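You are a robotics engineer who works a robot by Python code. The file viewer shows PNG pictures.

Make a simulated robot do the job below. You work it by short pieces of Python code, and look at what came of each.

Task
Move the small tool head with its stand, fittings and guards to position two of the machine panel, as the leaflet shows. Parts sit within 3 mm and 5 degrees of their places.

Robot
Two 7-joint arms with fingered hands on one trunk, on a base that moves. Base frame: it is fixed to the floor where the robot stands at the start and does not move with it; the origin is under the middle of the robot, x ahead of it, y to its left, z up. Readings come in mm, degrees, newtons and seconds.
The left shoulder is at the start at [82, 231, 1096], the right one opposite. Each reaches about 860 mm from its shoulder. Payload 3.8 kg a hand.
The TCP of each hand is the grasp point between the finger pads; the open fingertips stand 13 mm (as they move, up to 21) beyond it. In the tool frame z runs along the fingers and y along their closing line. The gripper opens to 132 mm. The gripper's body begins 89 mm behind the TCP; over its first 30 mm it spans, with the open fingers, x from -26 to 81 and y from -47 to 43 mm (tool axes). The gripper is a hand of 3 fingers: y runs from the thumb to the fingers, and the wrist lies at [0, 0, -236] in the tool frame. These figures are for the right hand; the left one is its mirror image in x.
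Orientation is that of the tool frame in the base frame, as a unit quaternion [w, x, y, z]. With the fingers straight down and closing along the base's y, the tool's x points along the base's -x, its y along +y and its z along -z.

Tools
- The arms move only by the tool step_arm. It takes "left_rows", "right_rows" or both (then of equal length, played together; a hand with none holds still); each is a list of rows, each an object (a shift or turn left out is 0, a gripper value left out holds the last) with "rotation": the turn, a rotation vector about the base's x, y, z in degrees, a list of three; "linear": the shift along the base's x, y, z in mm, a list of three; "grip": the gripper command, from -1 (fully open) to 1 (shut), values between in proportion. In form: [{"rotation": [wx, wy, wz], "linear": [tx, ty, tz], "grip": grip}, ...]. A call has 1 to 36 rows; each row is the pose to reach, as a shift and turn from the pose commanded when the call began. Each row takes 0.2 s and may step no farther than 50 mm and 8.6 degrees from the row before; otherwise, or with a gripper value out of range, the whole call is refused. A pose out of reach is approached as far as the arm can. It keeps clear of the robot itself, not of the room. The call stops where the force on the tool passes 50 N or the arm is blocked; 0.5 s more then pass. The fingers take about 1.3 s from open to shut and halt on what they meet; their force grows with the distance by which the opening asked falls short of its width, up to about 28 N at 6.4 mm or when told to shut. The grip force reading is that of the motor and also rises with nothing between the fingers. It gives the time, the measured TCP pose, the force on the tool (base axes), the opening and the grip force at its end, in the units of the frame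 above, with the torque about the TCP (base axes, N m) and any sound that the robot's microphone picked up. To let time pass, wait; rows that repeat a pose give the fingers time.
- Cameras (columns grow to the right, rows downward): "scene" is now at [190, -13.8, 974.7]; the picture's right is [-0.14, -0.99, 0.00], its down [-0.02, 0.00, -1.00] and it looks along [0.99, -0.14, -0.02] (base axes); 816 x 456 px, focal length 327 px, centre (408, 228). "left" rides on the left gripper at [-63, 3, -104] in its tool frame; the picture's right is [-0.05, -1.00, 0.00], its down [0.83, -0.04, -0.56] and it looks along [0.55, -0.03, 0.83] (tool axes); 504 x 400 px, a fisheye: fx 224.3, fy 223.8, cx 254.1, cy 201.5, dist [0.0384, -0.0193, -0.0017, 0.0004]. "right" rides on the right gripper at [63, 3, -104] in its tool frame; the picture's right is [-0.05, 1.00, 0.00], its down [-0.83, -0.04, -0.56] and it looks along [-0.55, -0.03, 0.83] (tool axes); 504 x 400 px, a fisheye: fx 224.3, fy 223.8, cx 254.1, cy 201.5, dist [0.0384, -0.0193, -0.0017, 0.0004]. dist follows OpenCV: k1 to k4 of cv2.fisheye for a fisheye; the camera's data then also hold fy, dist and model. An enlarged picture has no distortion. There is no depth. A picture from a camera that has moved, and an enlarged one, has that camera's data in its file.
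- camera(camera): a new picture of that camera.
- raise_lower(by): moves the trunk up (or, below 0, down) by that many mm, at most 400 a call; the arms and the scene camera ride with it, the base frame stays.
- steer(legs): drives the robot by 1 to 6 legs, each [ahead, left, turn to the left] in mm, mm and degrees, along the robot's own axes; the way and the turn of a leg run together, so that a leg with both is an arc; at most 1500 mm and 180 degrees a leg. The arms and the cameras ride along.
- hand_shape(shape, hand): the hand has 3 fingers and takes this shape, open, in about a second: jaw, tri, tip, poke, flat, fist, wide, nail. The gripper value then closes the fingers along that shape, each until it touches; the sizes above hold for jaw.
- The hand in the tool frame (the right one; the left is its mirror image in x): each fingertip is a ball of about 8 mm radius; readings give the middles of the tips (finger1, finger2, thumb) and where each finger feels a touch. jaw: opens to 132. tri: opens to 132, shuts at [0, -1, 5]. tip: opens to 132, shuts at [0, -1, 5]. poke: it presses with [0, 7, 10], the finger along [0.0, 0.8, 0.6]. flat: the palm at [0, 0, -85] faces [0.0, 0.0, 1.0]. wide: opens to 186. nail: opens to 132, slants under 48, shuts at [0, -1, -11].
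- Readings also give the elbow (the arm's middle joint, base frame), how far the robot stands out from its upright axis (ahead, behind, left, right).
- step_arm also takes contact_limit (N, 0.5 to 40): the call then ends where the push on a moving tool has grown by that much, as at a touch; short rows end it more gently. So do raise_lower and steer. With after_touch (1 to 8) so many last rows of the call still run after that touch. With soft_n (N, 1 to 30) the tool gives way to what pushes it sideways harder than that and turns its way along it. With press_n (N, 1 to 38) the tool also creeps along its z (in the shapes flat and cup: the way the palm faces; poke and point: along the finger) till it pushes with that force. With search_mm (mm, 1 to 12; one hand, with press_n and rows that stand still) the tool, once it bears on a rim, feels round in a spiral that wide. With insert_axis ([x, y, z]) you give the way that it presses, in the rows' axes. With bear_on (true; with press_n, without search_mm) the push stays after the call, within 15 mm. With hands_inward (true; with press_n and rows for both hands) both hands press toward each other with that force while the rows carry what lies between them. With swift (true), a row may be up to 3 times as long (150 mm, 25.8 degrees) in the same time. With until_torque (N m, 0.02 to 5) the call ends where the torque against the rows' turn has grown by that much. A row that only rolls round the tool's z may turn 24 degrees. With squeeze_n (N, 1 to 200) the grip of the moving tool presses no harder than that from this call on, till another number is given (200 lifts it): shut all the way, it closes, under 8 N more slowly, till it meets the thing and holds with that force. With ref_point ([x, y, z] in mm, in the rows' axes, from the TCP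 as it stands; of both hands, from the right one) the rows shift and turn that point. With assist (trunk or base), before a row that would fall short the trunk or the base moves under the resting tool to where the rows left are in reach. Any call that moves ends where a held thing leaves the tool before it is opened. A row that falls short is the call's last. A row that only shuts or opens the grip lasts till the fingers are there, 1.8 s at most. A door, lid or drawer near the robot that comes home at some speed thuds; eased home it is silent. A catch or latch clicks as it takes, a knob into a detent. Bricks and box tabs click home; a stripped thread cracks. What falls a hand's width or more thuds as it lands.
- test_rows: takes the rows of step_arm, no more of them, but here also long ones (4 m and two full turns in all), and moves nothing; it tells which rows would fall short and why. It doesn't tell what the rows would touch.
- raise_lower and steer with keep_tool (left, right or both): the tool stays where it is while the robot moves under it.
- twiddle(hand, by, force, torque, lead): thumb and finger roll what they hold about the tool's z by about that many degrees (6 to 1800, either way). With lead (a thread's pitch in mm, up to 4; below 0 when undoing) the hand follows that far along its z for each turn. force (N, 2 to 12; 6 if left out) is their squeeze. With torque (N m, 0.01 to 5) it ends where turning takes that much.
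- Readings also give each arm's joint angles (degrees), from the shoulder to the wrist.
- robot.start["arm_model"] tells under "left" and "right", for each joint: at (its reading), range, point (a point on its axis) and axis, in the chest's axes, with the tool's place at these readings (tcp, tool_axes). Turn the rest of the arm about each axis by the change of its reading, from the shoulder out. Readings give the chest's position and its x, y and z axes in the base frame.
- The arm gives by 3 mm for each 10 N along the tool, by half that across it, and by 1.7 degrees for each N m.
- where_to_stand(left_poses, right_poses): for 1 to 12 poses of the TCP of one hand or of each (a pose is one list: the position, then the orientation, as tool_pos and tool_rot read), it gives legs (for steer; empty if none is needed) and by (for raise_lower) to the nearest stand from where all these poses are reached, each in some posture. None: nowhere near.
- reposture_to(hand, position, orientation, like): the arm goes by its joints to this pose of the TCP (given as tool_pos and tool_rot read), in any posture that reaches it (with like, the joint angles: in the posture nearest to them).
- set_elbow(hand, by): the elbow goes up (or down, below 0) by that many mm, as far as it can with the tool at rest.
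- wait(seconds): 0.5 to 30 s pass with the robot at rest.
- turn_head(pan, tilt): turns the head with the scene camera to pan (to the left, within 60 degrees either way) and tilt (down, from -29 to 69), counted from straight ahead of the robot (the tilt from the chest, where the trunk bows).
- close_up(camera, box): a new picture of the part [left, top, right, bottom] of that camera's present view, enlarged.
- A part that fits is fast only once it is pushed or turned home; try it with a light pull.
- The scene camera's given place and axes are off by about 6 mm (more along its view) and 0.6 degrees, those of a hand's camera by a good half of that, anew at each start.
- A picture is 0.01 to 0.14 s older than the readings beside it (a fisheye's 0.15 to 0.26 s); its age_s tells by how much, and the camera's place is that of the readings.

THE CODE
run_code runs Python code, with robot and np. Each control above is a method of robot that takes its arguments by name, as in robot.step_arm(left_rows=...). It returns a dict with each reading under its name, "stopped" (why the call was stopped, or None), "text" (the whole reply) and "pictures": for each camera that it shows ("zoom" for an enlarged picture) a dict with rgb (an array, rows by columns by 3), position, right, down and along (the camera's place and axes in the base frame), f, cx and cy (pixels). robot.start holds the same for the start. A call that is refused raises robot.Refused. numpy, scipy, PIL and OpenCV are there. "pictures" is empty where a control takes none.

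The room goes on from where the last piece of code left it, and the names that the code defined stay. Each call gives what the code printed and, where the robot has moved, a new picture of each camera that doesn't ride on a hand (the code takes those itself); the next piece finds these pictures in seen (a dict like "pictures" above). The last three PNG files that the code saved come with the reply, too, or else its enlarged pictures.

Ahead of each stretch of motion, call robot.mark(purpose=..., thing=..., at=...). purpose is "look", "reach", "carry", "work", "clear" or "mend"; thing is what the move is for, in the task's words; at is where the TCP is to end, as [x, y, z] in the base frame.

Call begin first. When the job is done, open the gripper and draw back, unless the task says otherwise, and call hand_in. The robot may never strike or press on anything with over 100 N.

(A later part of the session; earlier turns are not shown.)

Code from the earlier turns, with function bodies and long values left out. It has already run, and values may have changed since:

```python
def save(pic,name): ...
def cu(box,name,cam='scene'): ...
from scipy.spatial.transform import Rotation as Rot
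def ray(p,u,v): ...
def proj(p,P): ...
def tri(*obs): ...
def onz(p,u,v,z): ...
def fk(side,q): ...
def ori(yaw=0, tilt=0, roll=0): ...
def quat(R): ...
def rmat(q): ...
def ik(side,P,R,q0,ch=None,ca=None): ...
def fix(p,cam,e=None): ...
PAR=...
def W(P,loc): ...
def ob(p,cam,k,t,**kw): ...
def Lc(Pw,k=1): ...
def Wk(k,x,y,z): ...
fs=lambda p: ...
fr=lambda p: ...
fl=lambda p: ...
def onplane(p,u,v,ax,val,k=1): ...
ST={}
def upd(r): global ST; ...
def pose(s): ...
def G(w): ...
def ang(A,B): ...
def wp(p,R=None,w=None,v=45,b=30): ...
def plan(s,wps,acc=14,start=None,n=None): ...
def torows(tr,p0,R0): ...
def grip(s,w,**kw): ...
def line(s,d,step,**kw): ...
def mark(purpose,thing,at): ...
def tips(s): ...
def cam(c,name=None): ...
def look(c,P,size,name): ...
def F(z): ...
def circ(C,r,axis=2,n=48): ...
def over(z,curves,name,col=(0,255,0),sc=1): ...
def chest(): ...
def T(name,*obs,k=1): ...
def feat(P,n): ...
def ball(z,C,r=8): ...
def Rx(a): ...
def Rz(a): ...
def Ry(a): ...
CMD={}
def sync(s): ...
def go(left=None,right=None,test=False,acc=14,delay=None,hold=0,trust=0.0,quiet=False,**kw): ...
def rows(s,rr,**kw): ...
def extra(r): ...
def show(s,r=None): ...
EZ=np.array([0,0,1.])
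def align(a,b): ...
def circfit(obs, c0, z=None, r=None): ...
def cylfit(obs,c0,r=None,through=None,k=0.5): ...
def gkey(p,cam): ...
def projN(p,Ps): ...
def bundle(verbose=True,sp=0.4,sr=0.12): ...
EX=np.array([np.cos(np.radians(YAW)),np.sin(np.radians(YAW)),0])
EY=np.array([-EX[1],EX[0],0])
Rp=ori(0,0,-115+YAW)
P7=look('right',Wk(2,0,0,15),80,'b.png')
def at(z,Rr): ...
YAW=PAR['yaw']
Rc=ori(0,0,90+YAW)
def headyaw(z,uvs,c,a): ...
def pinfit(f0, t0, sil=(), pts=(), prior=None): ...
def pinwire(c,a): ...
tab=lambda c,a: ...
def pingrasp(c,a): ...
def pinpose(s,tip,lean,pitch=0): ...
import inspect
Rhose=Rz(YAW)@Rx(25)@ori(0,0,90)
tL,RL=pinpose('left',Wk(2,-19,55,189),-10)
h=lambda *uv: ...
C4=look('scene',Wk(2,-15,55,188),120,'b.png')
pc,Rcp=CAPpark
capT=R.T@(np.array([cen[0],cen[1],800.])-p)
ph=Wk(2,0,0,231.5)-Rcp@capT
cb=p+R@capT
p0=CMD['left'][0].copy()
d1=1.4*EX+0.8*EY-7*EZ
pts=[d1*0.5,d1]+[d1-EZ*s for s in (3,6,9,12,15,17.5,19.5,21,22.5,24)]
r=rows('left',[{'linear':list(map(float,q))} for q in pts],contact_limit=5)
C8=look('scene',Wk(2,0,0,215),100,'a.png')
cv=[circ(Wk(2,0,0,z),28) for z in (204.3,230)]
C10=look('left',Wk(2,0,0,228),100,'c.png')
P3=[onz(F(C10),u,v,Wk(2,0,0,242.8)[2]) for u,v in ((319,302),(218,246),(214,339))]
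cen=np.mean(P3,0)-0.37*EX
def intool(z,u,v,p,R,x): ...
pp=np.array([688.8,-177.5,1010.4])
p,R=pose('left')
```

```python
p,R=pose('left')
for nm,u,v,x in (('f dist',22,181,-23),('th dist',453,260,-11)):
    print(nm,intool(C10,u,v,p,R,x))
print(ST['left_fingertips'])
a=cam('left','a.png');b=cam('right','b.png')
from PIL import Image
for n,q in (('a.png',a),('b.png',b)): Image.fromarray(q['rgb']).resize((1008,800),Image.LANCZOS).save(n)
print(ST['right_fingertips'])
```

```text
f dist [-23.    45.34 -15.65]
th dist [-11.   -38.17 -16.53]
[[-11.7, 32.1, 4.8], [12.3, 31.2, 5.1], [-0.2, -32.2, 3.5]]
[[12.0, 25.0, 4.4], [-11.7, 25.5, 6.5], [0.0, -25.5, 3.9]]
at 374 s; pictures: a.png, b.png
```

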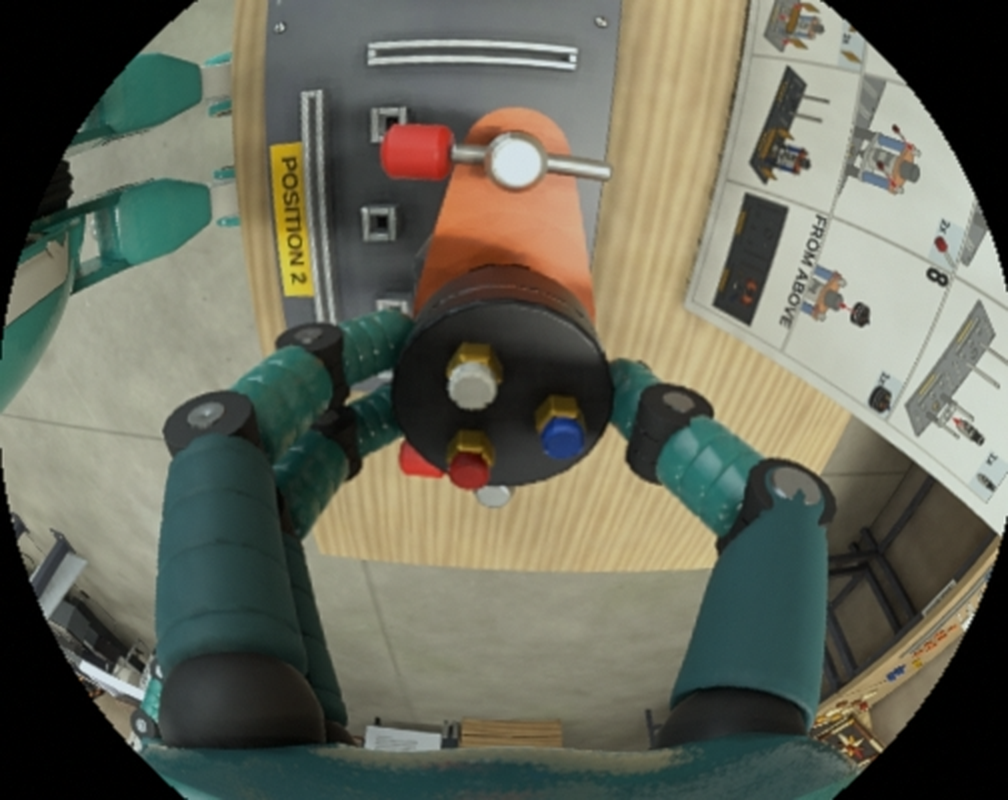

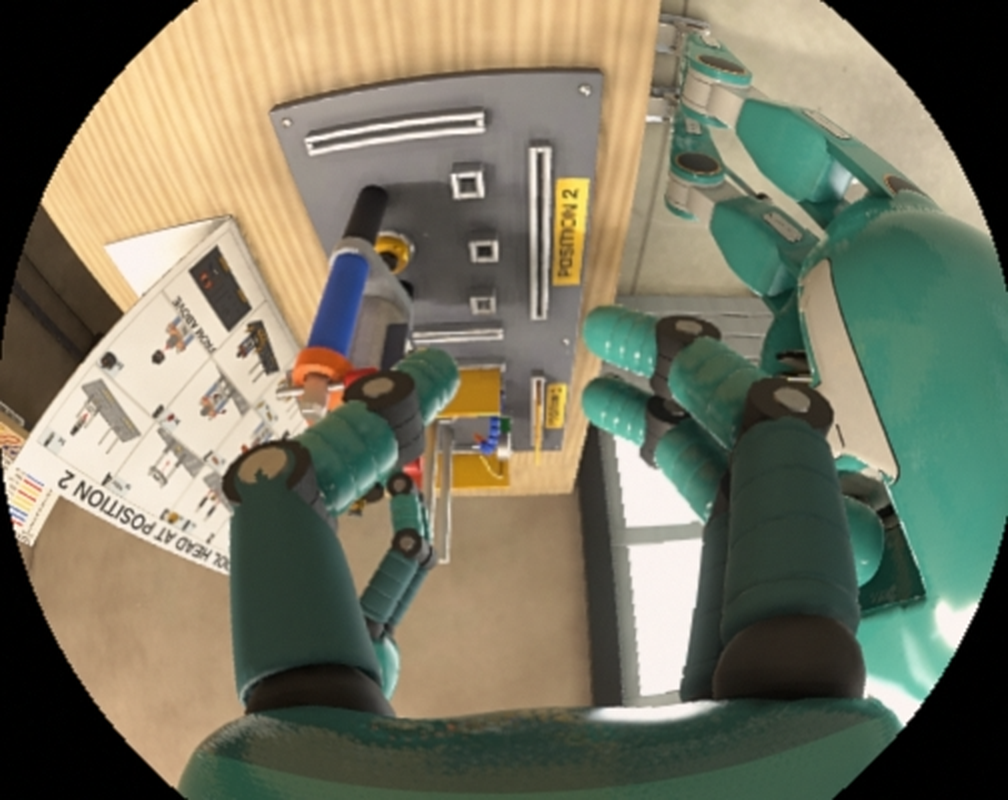

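```python
p,R=pose('left')
for nm,u,v,x in (('f dist',308,337,-23),('f mid',206,412,-24),('th dist',679,400,-11),('th mid',793,484,-12),('f base',240,700,-12),('th base',735,735,0)):
    print('L',nm,intool(a,u/2,v/2,p,R,x))
p,R=pose('right')
for nm,u,v,x in (('f dist',687,326,23),('f mid',792,398,24),('th dist',381,385,11),('th mid',265,463,12),('f base',790,665,12)):
    print('R',nm,intool(b,u/2,v/2,p,R,x))
# reach of the remaining poses
def P7(p,R): return list(map(float,p))+list(map(float,np.roll(Rot.from_matrix(R).as_quat(),1)))
Rbrass=Rz(YAW)@Rx(-22)@ori(0,0,90);Rhose=Rz(YAW)@Rx(22)@ori(0,0,90)
Rdial=ori(YAW,25,0);Rg=ori(YAW,30,0)
Lp=[P7(Wk(k,-79.2,68.1,35),Rbrass) for k in (1,2)]+[P7(Wk(k,-86.4,0,35),Rdial) for k in (1,2)]+[P7(Wk(k,-45,118,65),Rg) for k in (1,2)]+[P7(Wk(k,-135,0,45),Rc) for k in (1,2)]
Rp=[P7(Wk(k,-79.2,-68.1,35),Rhose) for k in (1,2)]+[P7(Wk(k,-45,-118,65),Rg) for k in (1,2)]
print(robot.where_to_stand(left_poses=Lp)['text'][:300]);print(robot.where_to_stand(right_poses=Rp)['text'][:300])
```

```text
Traceback (most recent call last):
  File "code140", line 3, in <module>
    print('L',nm,intool(a,u/2,v/2,p,R,x))
                 ~~~~~~^^^^^^^^^^^^^^^^^
  File "code138", line 4, in intool
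    o,d=ray(F(z),u,v);a=R.T@(o-p);b=R.T@d;return a+b*(x-a[0])/b[0]
            ~^^^
KeyError: 'cam'
at 374 s; pictures: none, as the robot has not moved
```

```python
a['cam']='left';b['cam']='right'
def intool2(z,u,v,p,R,x):
    o,d=ray(z,u,v);a=R.T@(o-p);b=R.T@d;return a+b*(x-a[0])/b[0]
p,R=pose('left')
for nm,u,v,x in (('f dist',308,337,-23),('f mid',206,412,-24),('th dist',679,400,-11),('th mid',793,484,-12),('f base',240,700,-12),('th base',735,735,0)):
    print('L',nm,intool2(a,u/2,v/2,p,R,x))
p,R=pose('right')
for nm,u,v,x in (('f dist',687,326,23),('f mid',792,398,24),('th dist',381,385,11),('th mid',265,463,12),('f base',790,665,12)):
    print('R',nm,intool2(b,u/2,v/2,p,R,x))
def P7(p,R): return list(map(float,p))+list(map(float,np.roll(Rot.from_matrix(R).as_quat(),1)))
Rbrass=Rz(YAW)@Rx(-22)@ori(0,0,90);Rhose=Rz(YAW)@Rx(22)@ori(0,0,90)
Rdial=ori(YAW,25,0);Rg=ori(YAW,30,0)
Lp=[P7(Wk(k,-79.2,68.1,35),Rbrass) for k in (1,2)]+[P7(Wk(k,-86.4,0,35),Rdial) for k in (1,2)]+[P7(Wk(k,-45,118,65),Rg) for k in (1,2)]+[P7(Wk(k,-135,0,45),Rc) for k in (1,2)]
Rp=[P7(Wk(k,-79.2,-68.1,35),Rhose) for k in (1,2)]+[P7(Wk(k,-45,-118,65),Rg) for k in (1,2)]
print(robot.where_to_stand(left_poses=Lp)['text'][:300]);print(robot.where_to_stand(right_poses=Rp)['text'][:300])
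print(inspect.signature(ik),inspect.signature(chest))
```

```text
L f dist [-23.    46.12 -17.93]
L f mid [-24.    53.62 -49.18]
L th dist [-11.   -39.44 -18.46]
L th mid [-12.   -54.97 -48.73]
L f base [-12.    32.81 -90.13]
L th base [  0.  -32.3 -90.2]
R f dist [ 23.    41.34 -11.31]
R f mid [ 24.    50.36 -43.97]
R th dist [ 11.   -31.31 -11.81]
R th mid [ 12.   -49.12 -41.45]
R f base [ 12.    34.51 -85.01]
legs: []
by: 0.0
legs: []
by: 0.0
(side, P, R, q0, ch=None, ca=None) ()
at 374 s; pictures: scene
```

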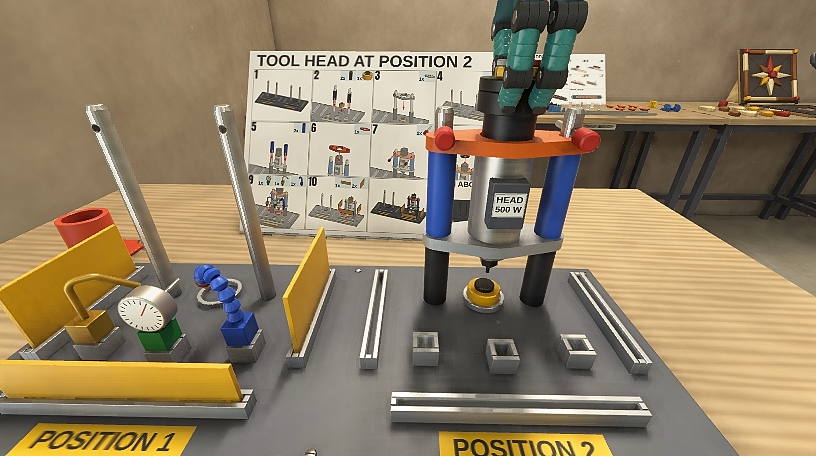

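```python
def boxpts(x0,x1,y0,y1,z0,z1,s=3):
    xs,ys,zs=[np.linspace(a,b,max(2,int(np.ceil((b-a)/s))+1)) for a,b in ((x0,x1),(y0,y1),(z0,z1))]
    g=np.array(np.meshgrid(xs,ys,zs,indexing='ij')).reshape(3,-1).T
    m=(g[:,0]==x0)|(g[:,0]==x1)|(g[:,1]==y0)|(g[:,1]==y1)|(g[:,2]==z0)|(g[:,2]==z1);return g[m]
def tube(path,r,s=3):
    out=[]
    for A,B in zip(path[:-1],path[1:]):
        A=np.array(A,float);B=np.array(B,float);d=B-A;L=np.linalg.norm(d);d/=L
        n=np.cross(d,[0.3,0.5,0.8]);n/=np.linalg.norm(n);m=np.cross(d,n);t=np.linspace(0,2*np.pi,max(8,int(2*np.pi*r/s)),endpoint=False)
        for u in np.linspace(0,L,int(L/s)+2): out.append(A+d*u+r*(np.outer(np.cos(t),n)+np.outer(np.sin(t),m)))
    return np.vstack(out)
def platepts(z0,z1,rc,re):
    ys=np.linspace(-55,55,37);o=[]
    for z in (z0,(z0+z1)/2,z1):
        for y in ys:
            w=(rc-(rc-re)*abs(y)/55)*1.04;o+=[(w,y,z),(-w,y,z)]
    return np.vstack([np.array(o),tube([(0,55,z0),(0,55,z1)],re),tube([(0,-55,z0),(0,-55,z1)],re)])
PARTS={'brass':np.vstack([boxpts(-89.2,-69.2,58.1,78.1,18,40),tube([(-79.2,68.1,40),(-79.2,68.1,70),(-72,58,78),(-53.6,33.6,55)],3.5)]),
 'hose':np.vstack([boxpts(-89.2,-69.2,-78.1,-58.1,18,40),tube([(-79.2,-68.1,40),(-79,-67,65),(-74,-57,82),(-67.5,-45.6,84),(-57,-34,72),(-51,-28,52)],6.5)]),
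 'dial':np.vstack([boxpts(-96.4,-76.4,-10,10,18,40),tube([(-94.5,0,57.5),(-77,0,57.5)],19),tube([(-77,0,59),(-47.4,0,59)],3)]),
 'gL':boxpts(-89,31,116,120,3,75),'gR':boxpts(-89,31,-120,-116,3,75),'gF':boxpts(-138,-133,-90,90,3,50),
 'cols':np.vstack([tube([(0,s*55,0),(0,s*55,207)],8) for s in (1,-1)]),
 'fixed':np.vstack([boxpts(x-11.4,x+11.4,y-11.4,y+11.4,0,18) for x,y in ((-79.2,68.1),(-79.2,-68.1),(-86.4,0))]+[boxpts(-141.8,-127.5,-96.3,96.3,0,13.7),boxpts(-95,36.7,110.5,125.7,0,13.7),boxpts(-95,36.7,-125.7,-110.5,0,13.7)]),
 'stand':np.vstack([tube([(0,s*55,0),(0,s*55,172)],13) for s in (1,-1)]+[platepts(70,82,36,18),platepts(171,184,31,15.7),tube([(0,0,80),(0,0,171)],27),boxpts(-42,-20,-17,17,95,145),tube([(0,0,204),(0,0,243)],28)]+[tube([(-38.5,s*55,188),(-18.6,s*55,188)],8) for s in (1,-1)])}
def segd(Q,A,B):
    A=np.array(A,float);B=np.array(B,float);d=B-A;t=np.clip((Q-A)@d/max(d@d,1e-9),0,1);return np.linalg.norm(Q-A-np.outer(t,d),axis=1)
def boxd(Q,lo,hi): return np.linalg.norm(np.maximum(np.maximum(np.array(lo)-Q,Q-np.array(hi)),0),axis=1)
def handd(s,p,R,w,Q):
    Q=(Q-p)@R
    if s=='left': Q=Q*[-1,1,1]
    yb=w/2+8;D={}
    for nm,x,sg,dk,mk in (('f+',12,1,(yb+21-.23*yb,-9.5-.2*yb),(38+.48*yb,-37.5-.3*yb)),('f-',-12,1,(yb+21-.23*yb,-9.5-.2*yb),(38+.48*yb,-37.5-.3*yb)),('th',0,-1,(yb+6.5,-12-.15*yb),(33+.68*yb,-36-.3*yb))):
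        b=(x,sg*yb,4.7);k1=(x,sg*dk[0],dk[1]);k2=(x,sg*mk[0],mk[1]);k3=(x,sg*33,-92)
        def cyl(k,r): return np.hypot(np.maximum(np.hypot(Q[:,1]-k[1],Q[:,2]-k[2])-r,0),np.maximum(abs(Q[:,0]-x)-11.3,0))
        D[nm+'tip']=np.minimum(segd(Q,b,k1)-8.3,segd(Q,(x-3,sg*(yb+3),12),(x+3,sg*(yb+3),12))-3.5)
        D[nm+'k1']=np.minimum(cyl(k1,10),segd(Q,k1,k2)-10);D[nm+'k2']=np.minimum(cyl(k2,12),segd(Q,k2,k3)-12)
    D['body']=boxd(Q,(-28,-47,-140),(28,43,-86));D['cam']=boxd(Q,(28,-20,-132),(93,24,-94));D['box']=boxd(Q,(-48,-22,-135),(-28,22,-99))
    D['wrist']=segd(Q,(0,0,-165),(0,0,-260))-44
    k=min(D,key=lambda k:D[k].min());return round(float(D[k].min()),1),k
def W(k,n): Q=PARTS[n];return Wk(k,0,0,0)+Q@np.array([EX,EY,EZ])
def clear(s,p,R,w,env):
    return {f'{n}{k}':handd(s,p,R,w,W(k,n)) for k,n in env}
def rep(t,s,p,R,w,env,lim=25):
    print(t,{k:v for k,v in clear(s,p,R,w,env).items() if v[0]<lim})
E1=[(1,n) for n in ('brass','hose','dial','gL','gR','gF','cols','fixed')];E2=[(2,'stand'),(2,'fixed')]
for lean in (15,22,30):
    Rb=Rz(YAW)@Rx(-lean)@ori(0,0,90);Rh=Rz(YAW)@Rx(lean)@ori(0,0,90)
    for k in (1,2):
        rep(f'brass {lean} pos{k}','left',Wk(k,-79.2,68.1,32)-4.7*Rb[:,2],Rb,30,E1+E2)
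    rep('  up','left',Wk(2,-79.2,68.1,55)-4.7*Rb[:,2],Rb,20,E1+E2)
    for k in (1,2):
        rep(f'hose {lean} pos{k}','right',Wk(k,-79.2,-68.1,32)-4.7*Rh[:,2],Rh,30,E1+E2+[(2,'brass'),(2,'dial')])
for tl in (15,25,35):
    Rd=ori(YAW,tl,0)
    for k in (1,2): rep(f'dial {tl} pos{k}','left',Wk(k,-86.4,0,31)-4.7*Rd[:,2],Rd,32,E1+E2+[(2,'brass')])
    rep('  up','left',Wk(2,-86.4,0,55)-4.7*Rd[:,2],Rd,20,E1+E2+[(2,'brass')])
    rep('  up wide','left',Wk(2,-86.4,0,57)-4.7*Rd[:,2],Rd,48,[(2,'dial')]+E2+[(2,'brass')])
```

```text
Traceback (most recent call last):
  File "code142", line 49, in <module>
    rep(f'brass {lean} pos{k}','left',Wk(k,-79.2,68.1,32)-4.7*Rb[:,2],Rb,30,E1+E2)
                                      ~~^^^^^^^^^^^^^^^^^
  File "code18", line 8, in Wk
    def Wk(k,x,y,z): return W(PAR,[x,y+PAR['D']/2*(1 if k==1 else -1),z])
                            ~^^^^^^^^^^^^^^^^^^^^^^^^^^^^^^^^^^^^^^^^^^^^
  File "code142", line 40, in W
    def W(k,n): Q=PARTS[n];return Wk(k,0,0,0)+Q@np.array([EX,EY,EZ])
                  ~~~~~^^^
TypeError: unhashable type: 'list'
at 374 s; pictures: none, as the robot has not moved
```

```python
print({k:PAR[k] for k in ('x0','y0','z0','yaw','D')},YAW,EX,EY)
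def W(P,v): return np.array([P['x0'],P['y0'],P['z0']])+Rz(P['yaw'])@np.array(v,float)
print(Lc(Wk(2,-50,30,100),2),Lc(Wk(1,10,-70,5),1),Wk(2,0,0,231.5)-Rcp@capT,ph)
def WP(k,n): Q=PARTS[n];return Wk(k,0,0,0)+Q@np.array([EX,EY,EZ])
def clear(s,p,R,w,env):
    return {f'{n}{k}':handd(s,p,R,w,WP(k,n)) for k,n in env}
for lean in (15,22,30):
    Rb=Rz(YAW)@Rx(-lean)@ori(0,0,90);Rh=Rz(YAW)@Rx(lean)@ori(0,0,90)
    for k in (1,2):
        rep(f'brass {lean} pos{k}','left',Wk(k,-79.2,68.1,32)-4.7*Rb[:,2],Rb,30,E1+E2)
    rep('  up','left',Wk(2,-79.2,68.1,55)-4.7*Rb[:,2],Rb,20,E1+E2)
    for k in (1,2):
        rep(f'hose {lean} pos{k}','right',Wk(k,-79.2,-68.1,32)-4.7*Rh[:,2],Rh,30,E1+E2+[(2,'brass'),(2,'dial')])
for tl in (15,25,35):
    Rd=ori(YAW,tl,0)
    for k in (1,2): rep(f'dial {tl} pos{k}','left',Wk(k,-86.4,0,31)-4.7*Rd[:,2],Rd,32,E1+E2+[(2,'brass')])
    rep('  up','left',Wk(2,-86.4,0,55)-4.7*Rd[:,2],Rd,20,E1+E2+[(2,'brass')])
    rep('  up wide','left',Wk(2,-86.4,0,57)-4.7*Rd[:,2],Rd,48,[(2,'dial')]+E2+[(2,'brass')])
```

```text
{'x0': np.float64(722.3316220855583), 'y0': np.float64(-79.96653638701441), 'z0': np.float64(814.346503775961), 'yaw': np.float64(-0.940519150257395), 'D': np.float64(300.0001573784287)} -0.940519150257395 [ 1.   -0.02  0.  ] [0.02 1.   0.  ]
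[-50.  30. 100.] [ 10. -70.   5.] [ 719.27 -231.41 1064.63] [ 719.27 -231.41 1064.63]
brass 15 pos1 {'brass1': (4.8, 'f+tip'), 'gL1': (23.1, 'thk2'), 'gF1': (3.3, 'f+k1'), 'cols1': (15.4, 'thk2'), 'fixed1': (7.6, 'f+tip')}
brass 15 pos2 {'stand2': (5.5, 'thk2'), 'fixed2': (7.6, 'f+tip')}
  up {'stand2': (11.1, 'body'), 'fixed2': (24.3, 'f+tip')}
hose 15 pos1 {'hose1': (4.7, 'thtip'), 'gR1': (23.2, 'thk2'), 'gF1': (3.2, 'f+k1'), 'cols1': (15.4, 'thk2'), 'fixed1': (7.7, 'f+tip')}
hose 15 pos2 {'stand2': (5.4, 'thk2'), 'fixed2': (7.7, 'f+tip')}
brass 22 pos1 {'brass1': (4.7, 'f-tip'), 'gL1': (16.3, 'thk2'), 'gF1': (2.5, 'f+k1'), 'cols1': (19.1, 'thk2'), 'fixed1': (6.7, 'f+tip')}
brass 22 pos2 {'gR1': (15.4, 'cam'), 'stand2': (9.1, 'thk2'), 'fixed2': (6.7, 'f+tip')}
  up {'stand2': (16.2, 'thk2'), 'fixed2': (22.9, 'f+tip')}
hose 22 pos1 {'hose1': (4.7, 'thtip'), 'gR1': (16.3, 'thk2'), 'gF1': (2.4, 'f+k1'), 'cols1': (19.1, 'thk2'), 'fixed1': (6.7, 'f+tip')}
hose 22 pos2 {'stand2': (9.1, 'thk2'), 'fixed2': (6.7, 'f+tip')}
brass 30 pos1 {'brass1': (4.7, 'f+tip'), 'gL1': (8.0, 'thk2'), 'gF1': (2.0, 'f+k1'), 'cols1': (23.4, 'thk2'), 'fixed1': (5.8, 'f+tip')}
brass 30 pos2 {'gR1': (3.5, 'cam'), 'stand2': (13.4, 'thk2'), 'fixed2': (5.8, 'f+tip')}
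  up {'gR1': (23.4, 'cam'), 'stand2': (19.3, 'thk2'), 'fixed2': (21.6, 'f+tip')}
hose 30 pos1 {'hose1': (4.7, 'thtip'), 'gR1': (8.0, 'thk2'), 'gF1': (1.9, 'f+k1'), 'cols1': (23.6, 'thk2'), 'fixed1': (5.9, 'f+tip')}
hose 30 pos2 {'stand2': (13.5, 'thk2'), 'fixed2': (5.9, 'f+tip')}
dial 15 pos1 {'brass1': (0.0, 'f+k2'), 'hose1': (3.6, 'thk2'), 'dial1': (1.9, 'thk1'), 'gF1': (16.9, 'f-k1'), 'fixed1': (7.8, 'f-tip')}
dial 15 pos2 {'stand2': (0.0, 'cam'), 'fixed2': (7.8, 'f-tip'), 'brass2': (0.0, 'f+k2')}
  up {'stand2': (0.0, 'cam'), 'fixed2': (24.3, 'f-tip'), 'brass2': (3.4, 'f+k1')}
  up wide {'dial2': (4.8, 'thtip'), 'stand2': (0.0, 'cam'), 'brass2': (0.0, 'f+k1')}
dial 25 pos1 {'brass1': (5.8, 'f+k2'), 'hose1': (10.2, 'thk2'), 'dial1': (1.7, 'thk1'), 'gF1': (10.9, 'f-k2'), 'fixed1': (6.6, 'f-tip')}
dial 25 pos2 {'stand2': (14.1, 'cam'), 'fixed2': (6.6, 'f-tip'), 'brass2': (5.8, 'f+k2')}
  up {'stand2': (11.6, 'cam'), 'fixed2': (22.4, 'f-tip'), 'brass2': (6.3, 'f+k1')}
  up wide {'dial2': (4.8, 'thtip'), 'stand2': (11.7, 'cam'), 'brass2': (0.9, 'f+k1')}
dial 35 pos1 {'brass1': (11.1, 'f+k1'), 'hose1': (16.4, 'thk2'), 'dial1': (1.9, 'thk1'), 'gF1': (4.0, 'f-k2'), 'fixed1': (5.8, 'f-tip')}
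dial 35 pos2 {'fixed2': (5.8, 'f-tip'), 'brass2': (11.1, 'f+k1')}
  up {'fixed2': (20.9, 'f-tip'), 'brass2': (9.2, 'f+k1')}
  up wide {'dial2': (4.8, 'thtip'), 'brass2': (3.6, 'f+k1')}
at 374 s; pictures: none, as the robot has not moved
```

```python
Rbrass=Rz(YAW)@Rx(-20)@ori(0,0,90);Rhose=Rz(YAW)@Rx(20)@ori(0,0,90);Rdial=ori(YAW,28,0)
print(chest())
am=robot.start['arm_model']
print({s:[j['range'] for j in am[s]['joints']] if 'joints' in am[s] else am[s].keys() for s in ('left','right')})
qL=ST['left_joint angles'];qR=ST['right_joint angles']
ch,ca=chest()
for dz in (0,-80,-140):
    print('dz',dz)
    for nm,s,P,R in [('brass%d'%k,'left',Wk(k,-79.2,68.1,37),Rbrass) for k in (1,2)]+[('dial%d'%k,'left',Wk(k,-86.4,0,35),Rdial) for k in (1,2)]+[('gL%d'%k,'left',Wk(k,-45,118,65),Rg) for k in (1,2)]+[('gF%d'%k,'left',Wk(k,-135,0,45),Rc) for k in (1,2)]+[('hose%d'%k,'right',Wk(k,-79.2,-68.1,37),Rhose) for k in (1,2)]+[('gR%d'%k,'right',Wk(k,-45,-118,65),Rg) for k in (1,2)]:
        o=ik(s,P,R,np.array(qL if s=='left' else qR),ch+np.array([0,0,dz]),ca);print(' ',nm,[np.round(x,0) if hasattr(x,'__len__') else round(x,1) for x in o])
```

```text
(array([ 205.5, -144.5, 1178.7]), array([[ 0.99, -0.  ,  0.15],
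       [ 0.  ,  1.  ,  0.  ],
       [-0.15, -0.  ,  0.99]]))
{'left': dict_keys(['at', 'range', 'point', 'axis', 'slides', 'tcp', 'tool_axes']), 'right': dict_keys(['at', 'range', 'point', 'axis', 'slides', 'tcp', 'tool_axes'])}
dz 0
  brass1 [array([ 64.,  78., -71., 102., -76.,  60.,  30.]), 0.0]
  brass2 [array([ 84.,  40., -83.,  99., -93.,  57.,  74.]), 0.0]
  dial1 [array([  65.,   69.,  -78.,  131., -140.,   71.,   -4.]), 0.0]
  dial2 [array([ 106.,   14., -104.,  100., -119.,   69.,   28.]), 0.0]
  gL1 [array([  47.,   84.,  -54.,  123., -128.,   59.,  -29.]), 0.0]
  gL2 [array([ 100.,   37., -100.,  114., -127.,   70.,   19.]), 0.0]
  gF1 [array([ 82.,  69., -87., 121., -98.,  71.,  70.]), 0.0]
  gF2 [array([102.,  18., -95.,  92., -87.,  68.,  92.]), 0.0]
  hose1 [array([  86.,   18.,  -78.,   81.,   82.,  -63., -100.]), 0.0]
  hose2 [array([  67.,   64.,  -69.,  109.,   89.,  -62., -123.]), 0.0]
  gR1 [array([102.,  15., -95.,  93.,  60., -75.,  19.]), 0.0]
  gR2 [array([ 74.,  68., -80., 128.,  45., -72.,  -2.]), 0.0]
dz -80
  brass1 [array([ 75.,  84., -73., 106., -69.,  66.,  32.]), 0.0]
  brass2 [array([ 94.,  44., -82., 103., -84.,  60.,  75.]), 0.0]
  dial1 [array([  79.,   76.,  -78.,  136., -125.,   73.,   -5.]), 0.0]
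  dial2 [array([ 115.,   20.,  -99.,  105., -109.,   71.,   25.]), 0.0]
  gL1 [array([  59.,   91.,  -54.,  126., -115.,   62.,  -32.]), 0.0]
  gL2 [array([ 109.,   42.,  -97.,  118., -115.,   72.,   15.]), 0.0]
  gF1 [array([ 94.,  74., -88., 124., -86.,  74.,  68.]), 0.0]
  gF2 [array([112.,  22., -92.,  95., -77.,  71.,  90.]), 0.0]
  hose1 [array([ 94.,  22., -76.,  85.,  90., -67., -98.]), 0.0]
  hose2 [array([  75.,   69.,  -66.,  113.,   97.,  -68., -121.]), 0.0]
  gR1 [array([112.,  20., -93.,  96.,  71., -75.,  17.]), 0.0]
  gR2 [array([ 88.,  73., -81., 132.,  58., -73.,  -4.]), 0.0]
dz -140
  brass1 [array([ 84.,  87., -75., 106., -64.,  71.,  32.]), 0.0]
  brass2 [array([101.,  47., -81., 103., -76.,  63.,  74.]), 0.0]
  dial1 [array([  90.,   80.,  -79.,  138., -114.,   74.,   -7.]), 0.0]
  dial2 [array([ 120.,   23.,  -95.,  106., -101.,   73.,   21.]), 0.0]
  gL1 [array([  69.,   95.,  -57.,  126., -105.,   66.,  -36.]), 0.0]
  gL2 [array([ 115.,   45.,  -93.,  118., -106.,   73.,   10.]), 0.0]
  gF1 [array([104.,  77., -88., 124., -77.,  78.,  66.]), 0.0]
  gF2 [array([118.,  25., -90.,  94., -70.,  74.,  88.]), 0.0]
  hose1 [array([100.,  24., -74.,  85.,  96., -70., -98.]), 0.0]
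  hose2 [array([  81.,   71.,  -64.,  113.,  104.,  -73., -120.]), 0.0]
  gR1 [array([119.,  23., -91.,  97.,  79., -77.,  13.]), 0.0]
  gR2 [array([ 98.,  76., -81., 132.,  69., -74.,  -7.]), 0.0]
at 374 s; pictures: none, as the robot has not moved
```

```python
print(am['left']['range'],am['right']['range'])
sync('left')
p,R=CMD['left']
gB=Wk(1,-79.2,68.1,32)-4.7*Rbrass[:,2];gH=Wk(1,-79.2,-68.1,32)-4.7*Rhose[:,2]
hz=np.array([0,0,175.])
wL=[wp(p+[0,0,46],R,70,v=22,b=22),wp(Wk(2,-75,120,262),Rz(YAW)@Rx(-8)@ori(0,0,90),50,v=48,b=60),wp(gB+hz,Rbrass,30,v=45)]
wR=[wp(Wk(2,-125,40,245),Rhose,60,v=48,b=60),wp(gH+hz,Rhose,30,v=45)]
go(left=wL,right=wR,test=True,delay={'right':2})
```

```text
[[-66.0, 170.0], [-23.0, 147.0], [-147.0, 147.0], [2.0, 144.0], [-164.0, 164.0], [-115.0, 115.0], [-172.0, 172.0]] [[-66.0, 170.0], [-23.0, 147.0], [-147.0, 147.0], [2.0, 144.0], [-164.0, 164.0], [-115.0, 115.0], [-172.0, 172.0]]
14 rows: every row is in reach
left fingertips at the last pose, as now bent (base frame): [[615.0, 153.0, 1017.0], [615.0, 130.0, 1025.0], [678.0, 140.0, 1022.0]]
right fingertips at the last pose, as now bent (base frame): [[619.0, -8.0, 1017.0], [620.0, 15.0, 1024.0], [670.0, 2.0, 1022.0]]
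at 374 s; pictures: scene
```

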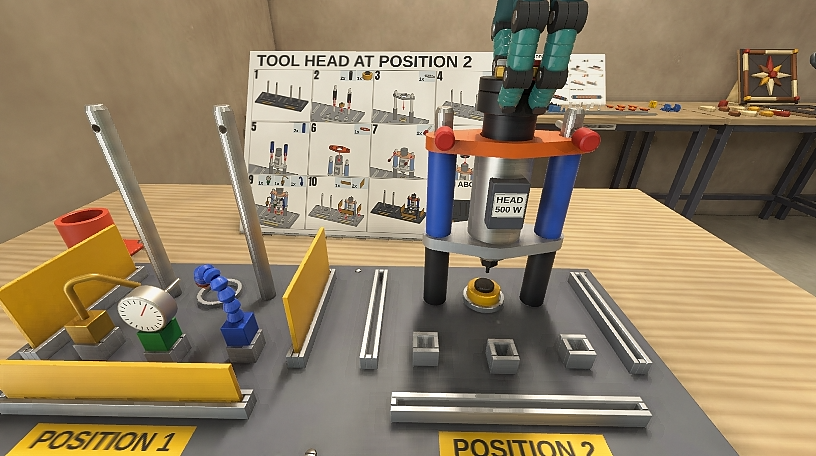

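```python
mark('clear','cap',p+[0,0,46])
r=grip('left',70)
r=robot.hand_shape(shape='jaw',hand='right');upd(r)
mark('reach','brass and hose fittings',gB)
r=go(left=wL,right=wR,delay={'right':3})
```

```text
left t 375.6 pos [ 721.4 -232.6 1037. ] L1 [   1.57 -302.63  222.65] L2y -2.63 F [-0.8, 0.7, -0.1] T [0.01, 0.01, 0.0] w 68.9 gf 0.2 tips [[-11.9, 41.6, 5.0], [12.0, 42.5, 5.1], [0.3, -43.3, 4.0]] q [119, 16, -95, 55, -60, 83, 58] chest [205.5, -144.6, 1178.7]
left t 379.9 pos [ 645.9  144.5 1026.4] L1 [-80.11  73.18 212.05] L2y 373.18 F [-0.4, 1.0, -0.3] T [0.0, -0.02, -0.04] w 29.5 gf 0.1 tips [[-12.8, 22.9, 4.6], [11.2, 22.9, 4.9], [-0.4, -24.4, 4.4]] q [102, 89, -93, 105, -57, 70, 29] chest [204.9, -144.7, 1181.3]
   err [-0.85  3.49  0.64] [ 0.22 -0.31 -0.32] rows 15
right t 379.9 pos [ 645.5    2.1 1027.4] L1 [-78.17 -69.21 213.05] L2y 230.79 F [-0.3, 0.4, -0.3] T [-0.04, -0.01, -0.03] w 28.2 gf 0.0 tips [[11.3, 21.9, 5.3], [-11.5, 22.2, 5.5], [0.3, -22.6, 4.8]] q [100, 24, -67, 85, 94, -76, -98] chest [204.9, -144.7, 1181.3]
   err [1.04 0.48 1.64] [ 0.03 -0.35  0.14] rows 15
at 380 s; pictures: scene
```

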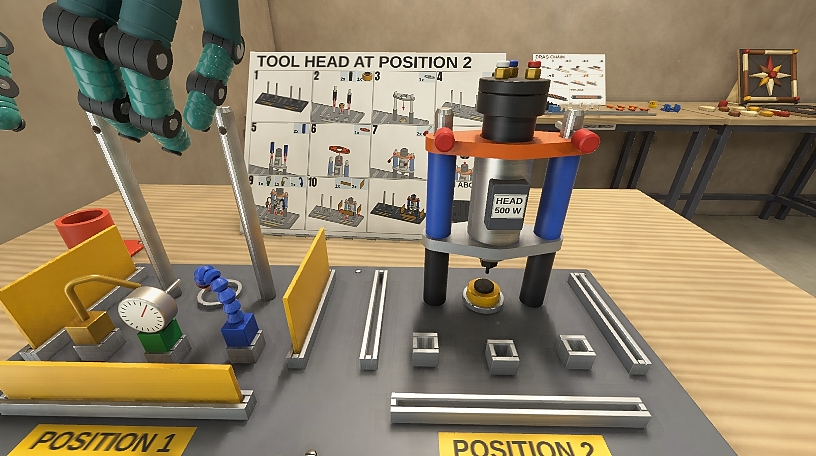

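```python
r=robot.raise_lower(by=-105);upd(r);print(r['stopped']);show('left');show('right');print(chest())
D1=look('left',Wk(1,-79.2,68.1,35),90,'a.png');D2=look('right',Wk(1,-79.2,-68.1,35),90,'b.png');D3=look('scene',Wk(1,-79.2,0,50),260,'c.png')
def boxwire(k,x0,x1,y0,y1,z0,z1):
    c=[(x0,y0),(x1,y0),(x1,y1),(x0,y1),(x0,y0)]
    return [np.array([Wk(k,x,y,z) for x,y in c]) for z in (z0,z1)]+[np.array([Wk(k,x,y,z0),Wk(k,x,y,z1)]) for x,y in c[:4]]
def blk(k,x,y,dz=0): return boxwire(k,x-10,x+10,y-10,y+10,18+dz,40+dz)
cv=blk(1,-79.2,68.1)+blk(1,-79.2,-68.1)+blk(1,-86.4,0)+boxwire(1,-137,-133,-90,90,14,50)
over(D1,cv,'a.png',sc=2);over(D2,cv,'b.png',sc=2);over(D3,cv,'c.png',sc=2)
```

```text
None
left t 381.8 pos [645.9 142.6 922.3] L1 [-80.07  71.28 107.95] L2y 371.28 F [0.2, 0.1, -0.6] T [0.01, 0.01, -0.03] w 29.5 gf 0.1 tips [[-12.8, 22.9, 4.6], [11.2, 22.9, 4.9], [-0.4, -24.4, 4.4]] q [81, 101, -44, 117, -62, 79, 38] chest [260.8, -144.1, 1066.8]
right t 381.8 pos [644.4   0.9 921.9] L1 [-79.25 -70.42 107.55] L2y 229.58 F [0.1, -0.5, -1.0] T [0.0, 0.02, -0.01] w 28.3 gf 0.0 tips [[12.5, 23.2, 4.2], [-11.5, 22.2, 5.5], [-0.1, -23.7, 5.3]] q [107, 23, -51, 98, 81, -93, -86] chest [260.8, -144.1, 1066.8]
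(array([ 260.8, -144.1, 1066.8]), array([[ 0.89, -0.  ,  0.46],
       [ 0.  ,  1.  ,  0.  ],
       [-0.46,  0.  ,  0.89]]))
at 382 s; pictures: scene, a.png, b.png, c.png
```

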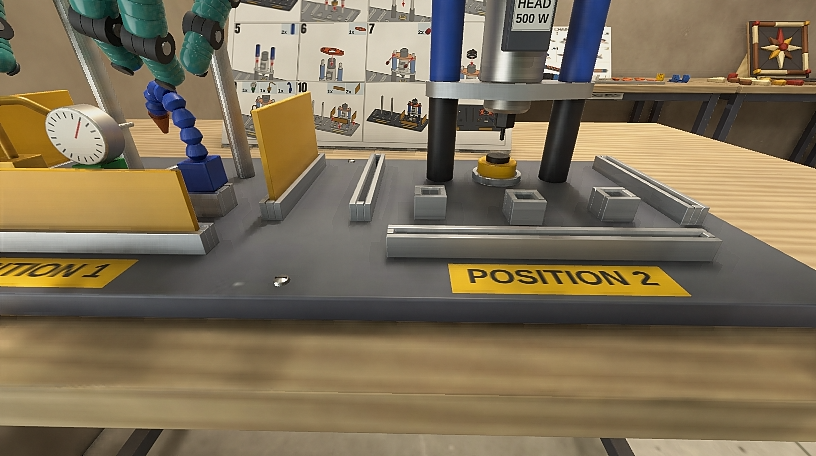

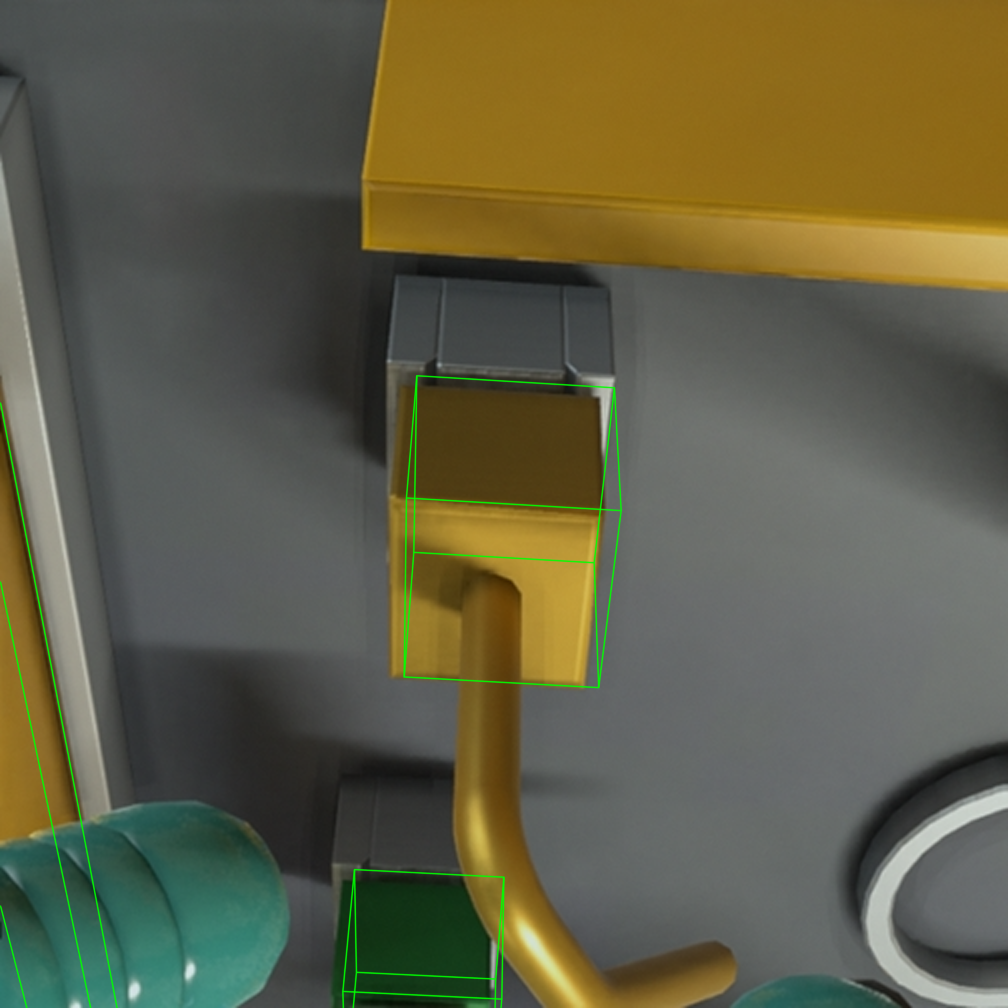

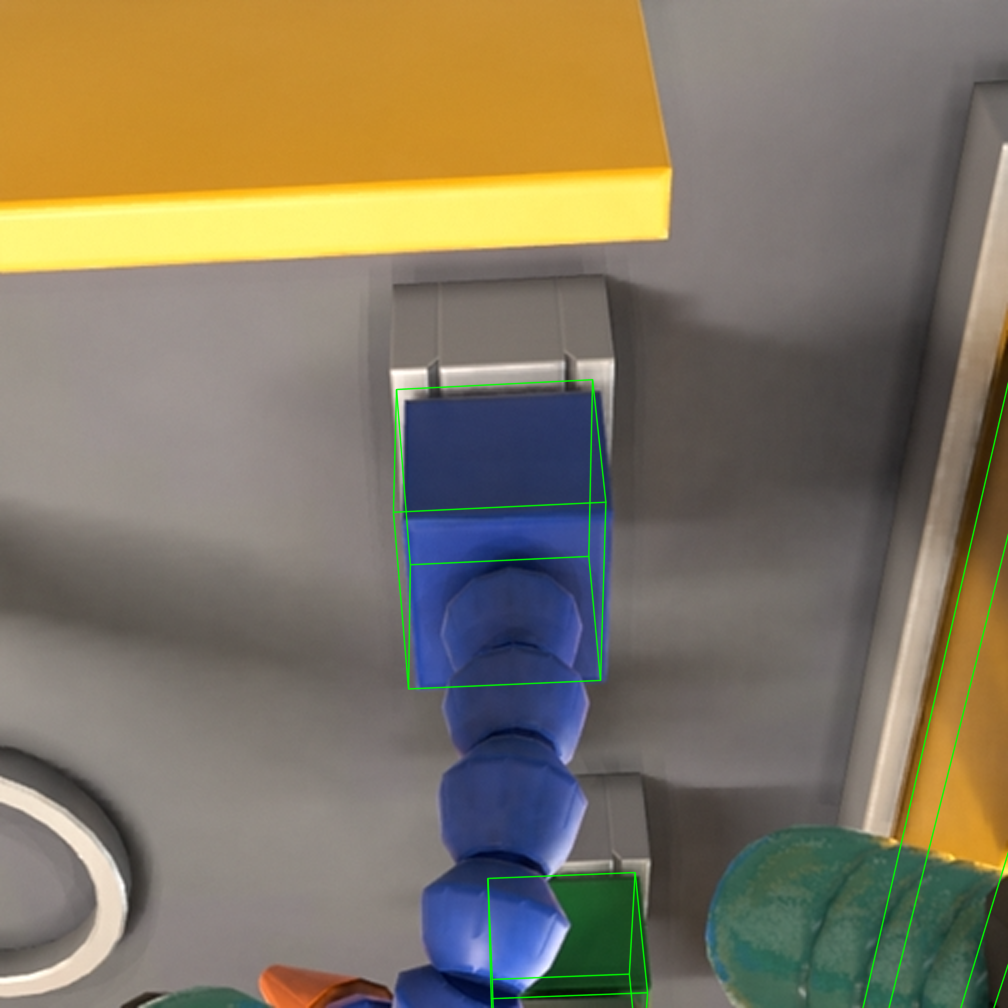

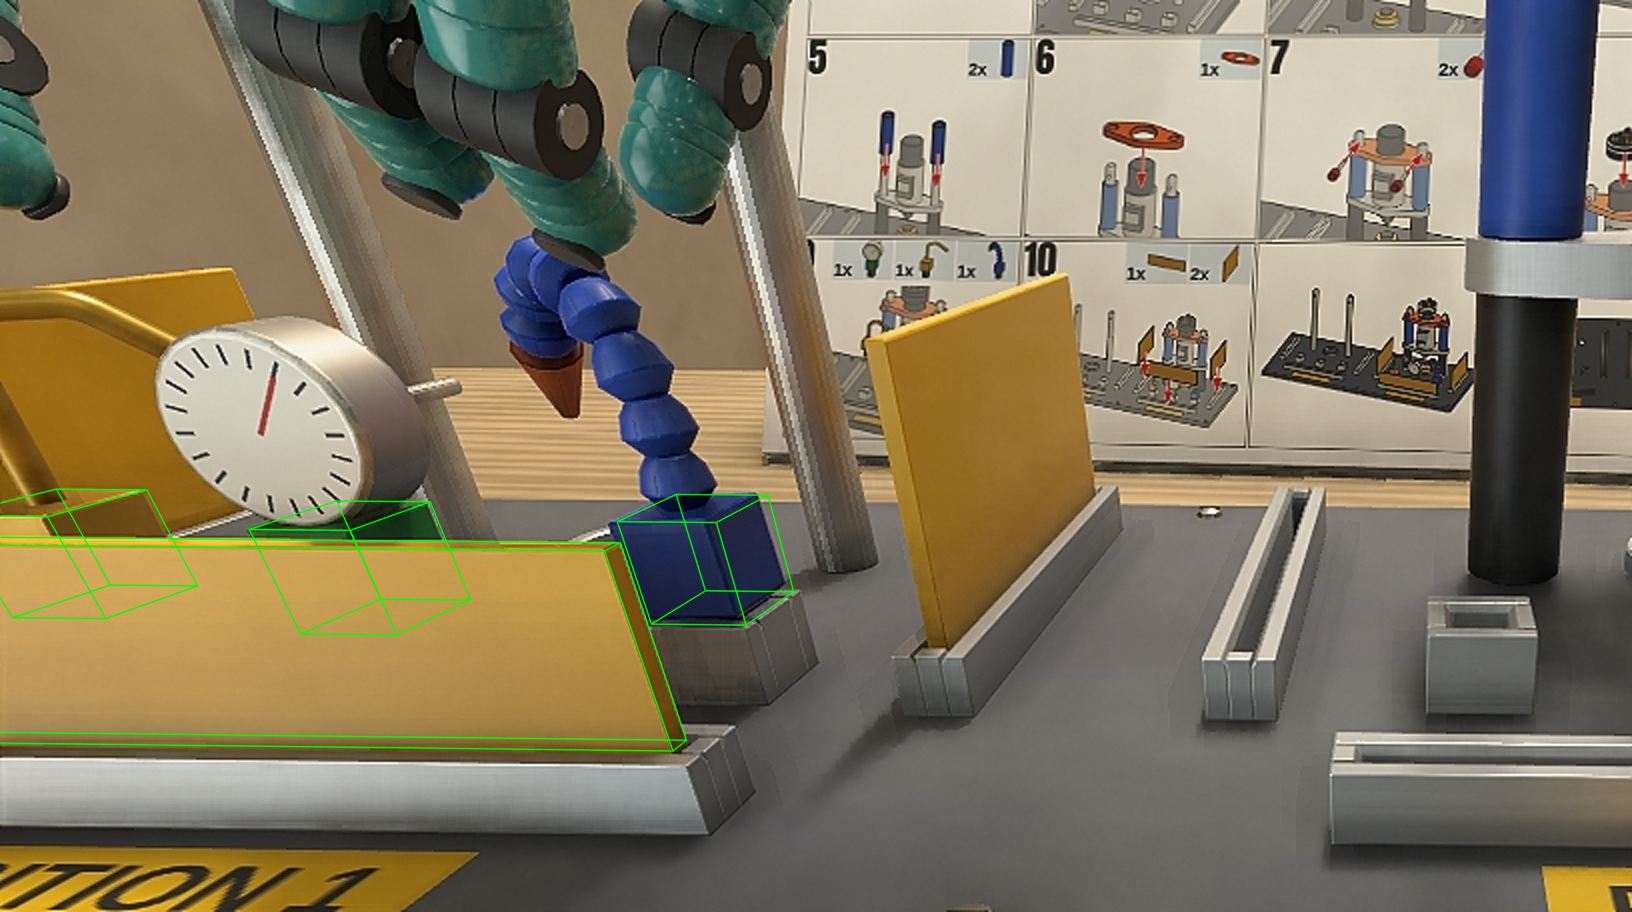

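```python
print(F(D3)['position'])
sync('left');sync('right')
gB=Wk(1,-80.3,68.1,32)-4.7*Rbrass[:,2];gH=Wk(1,-79.6,-68.1,32)-4.7*Rhose[:,2]
wL=[wp(gB+[1,0,35],Rbrass,29,v=16,b=10),wp(gB,Rbrass,29,v=9)]
wR=[wp(gH+[1,0,35],Rhose,29,v=16,b=10),wp(gH,Rhose,29,v=9)]
go(left=wL,right=wR,test=True)
mark('reach','brass and hose fittings',gB)
r=go(left=wL,right=wR,hold=1)
D1=look('left',Wk(1,-85,68.1,32),110,'a.png');D2=look('right',Wk(1,-85,-68.1,32),110,'b.png')
for s,z,n in (('left',D1,'a.png'),('right',D2,'b.png')):
    over(z,cv+[c for t in tips(s) for c in [circ(t,8,a) for a in (0,1,2)]],n,sc=2)
```

```text
[ 414.99 -144.29  921.34]
8 rows: every row is in reach
left fingertips at the last pose, as now bent (base frame): [[623.0, 151.0, 840.0], [623.0, 128.0, 849.0], [670.0, 139.0, 846.0]]
right fingertips at the last pose, as now bent (base frame): [[621.0, -7.0, 841.0], [622.0, 15.0, 849.0], [668.0, 3.0, 845.0]]
  > the right forearm leant on something, up to 13 N
left t 384.1 pos [646.5 141.  850.8] L1 [-79.45  69.69  36.45] L2y 369.69 F [0.4, -0.5, 0.1] T [0.0, -0.01, -0.01] w 29.5 gf 0.1 tips [[-12.8, 22.9, 4.6], [11.2, 22.9, 4.9], [-0.4, -24.4, 4.4]] q [74, 98, -48, 118, -68, 69, 37] chest [259.4, -142.9, 1067.7]
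   err [ 0.85 -0.03  0.04] [-0.11 -0.1  -0.11] rows 9
right t 384.1 pos [642.    2.5 849. ] L1 [-81.67 -68.86  34.65] L2y 231.14 F [-0.3, 0.3, -0.1] T [-0.01, -0.01, -0.04] w 28.3 gf 0.2 tips [[12.5, 23.2, 4.2], [-11.5, 22.2, 5.5], [-0.1, -23.7, 5.3]] q [100, 23, -56, 99, 75, -88, -87] chest [259.4, -142.9, 1067.7]
   err [-2.06  0.88 -1.76] [ 0.11 -0.06 -0.14] rows 9
at 384 s; pictures: scene, a.png, b.png
```

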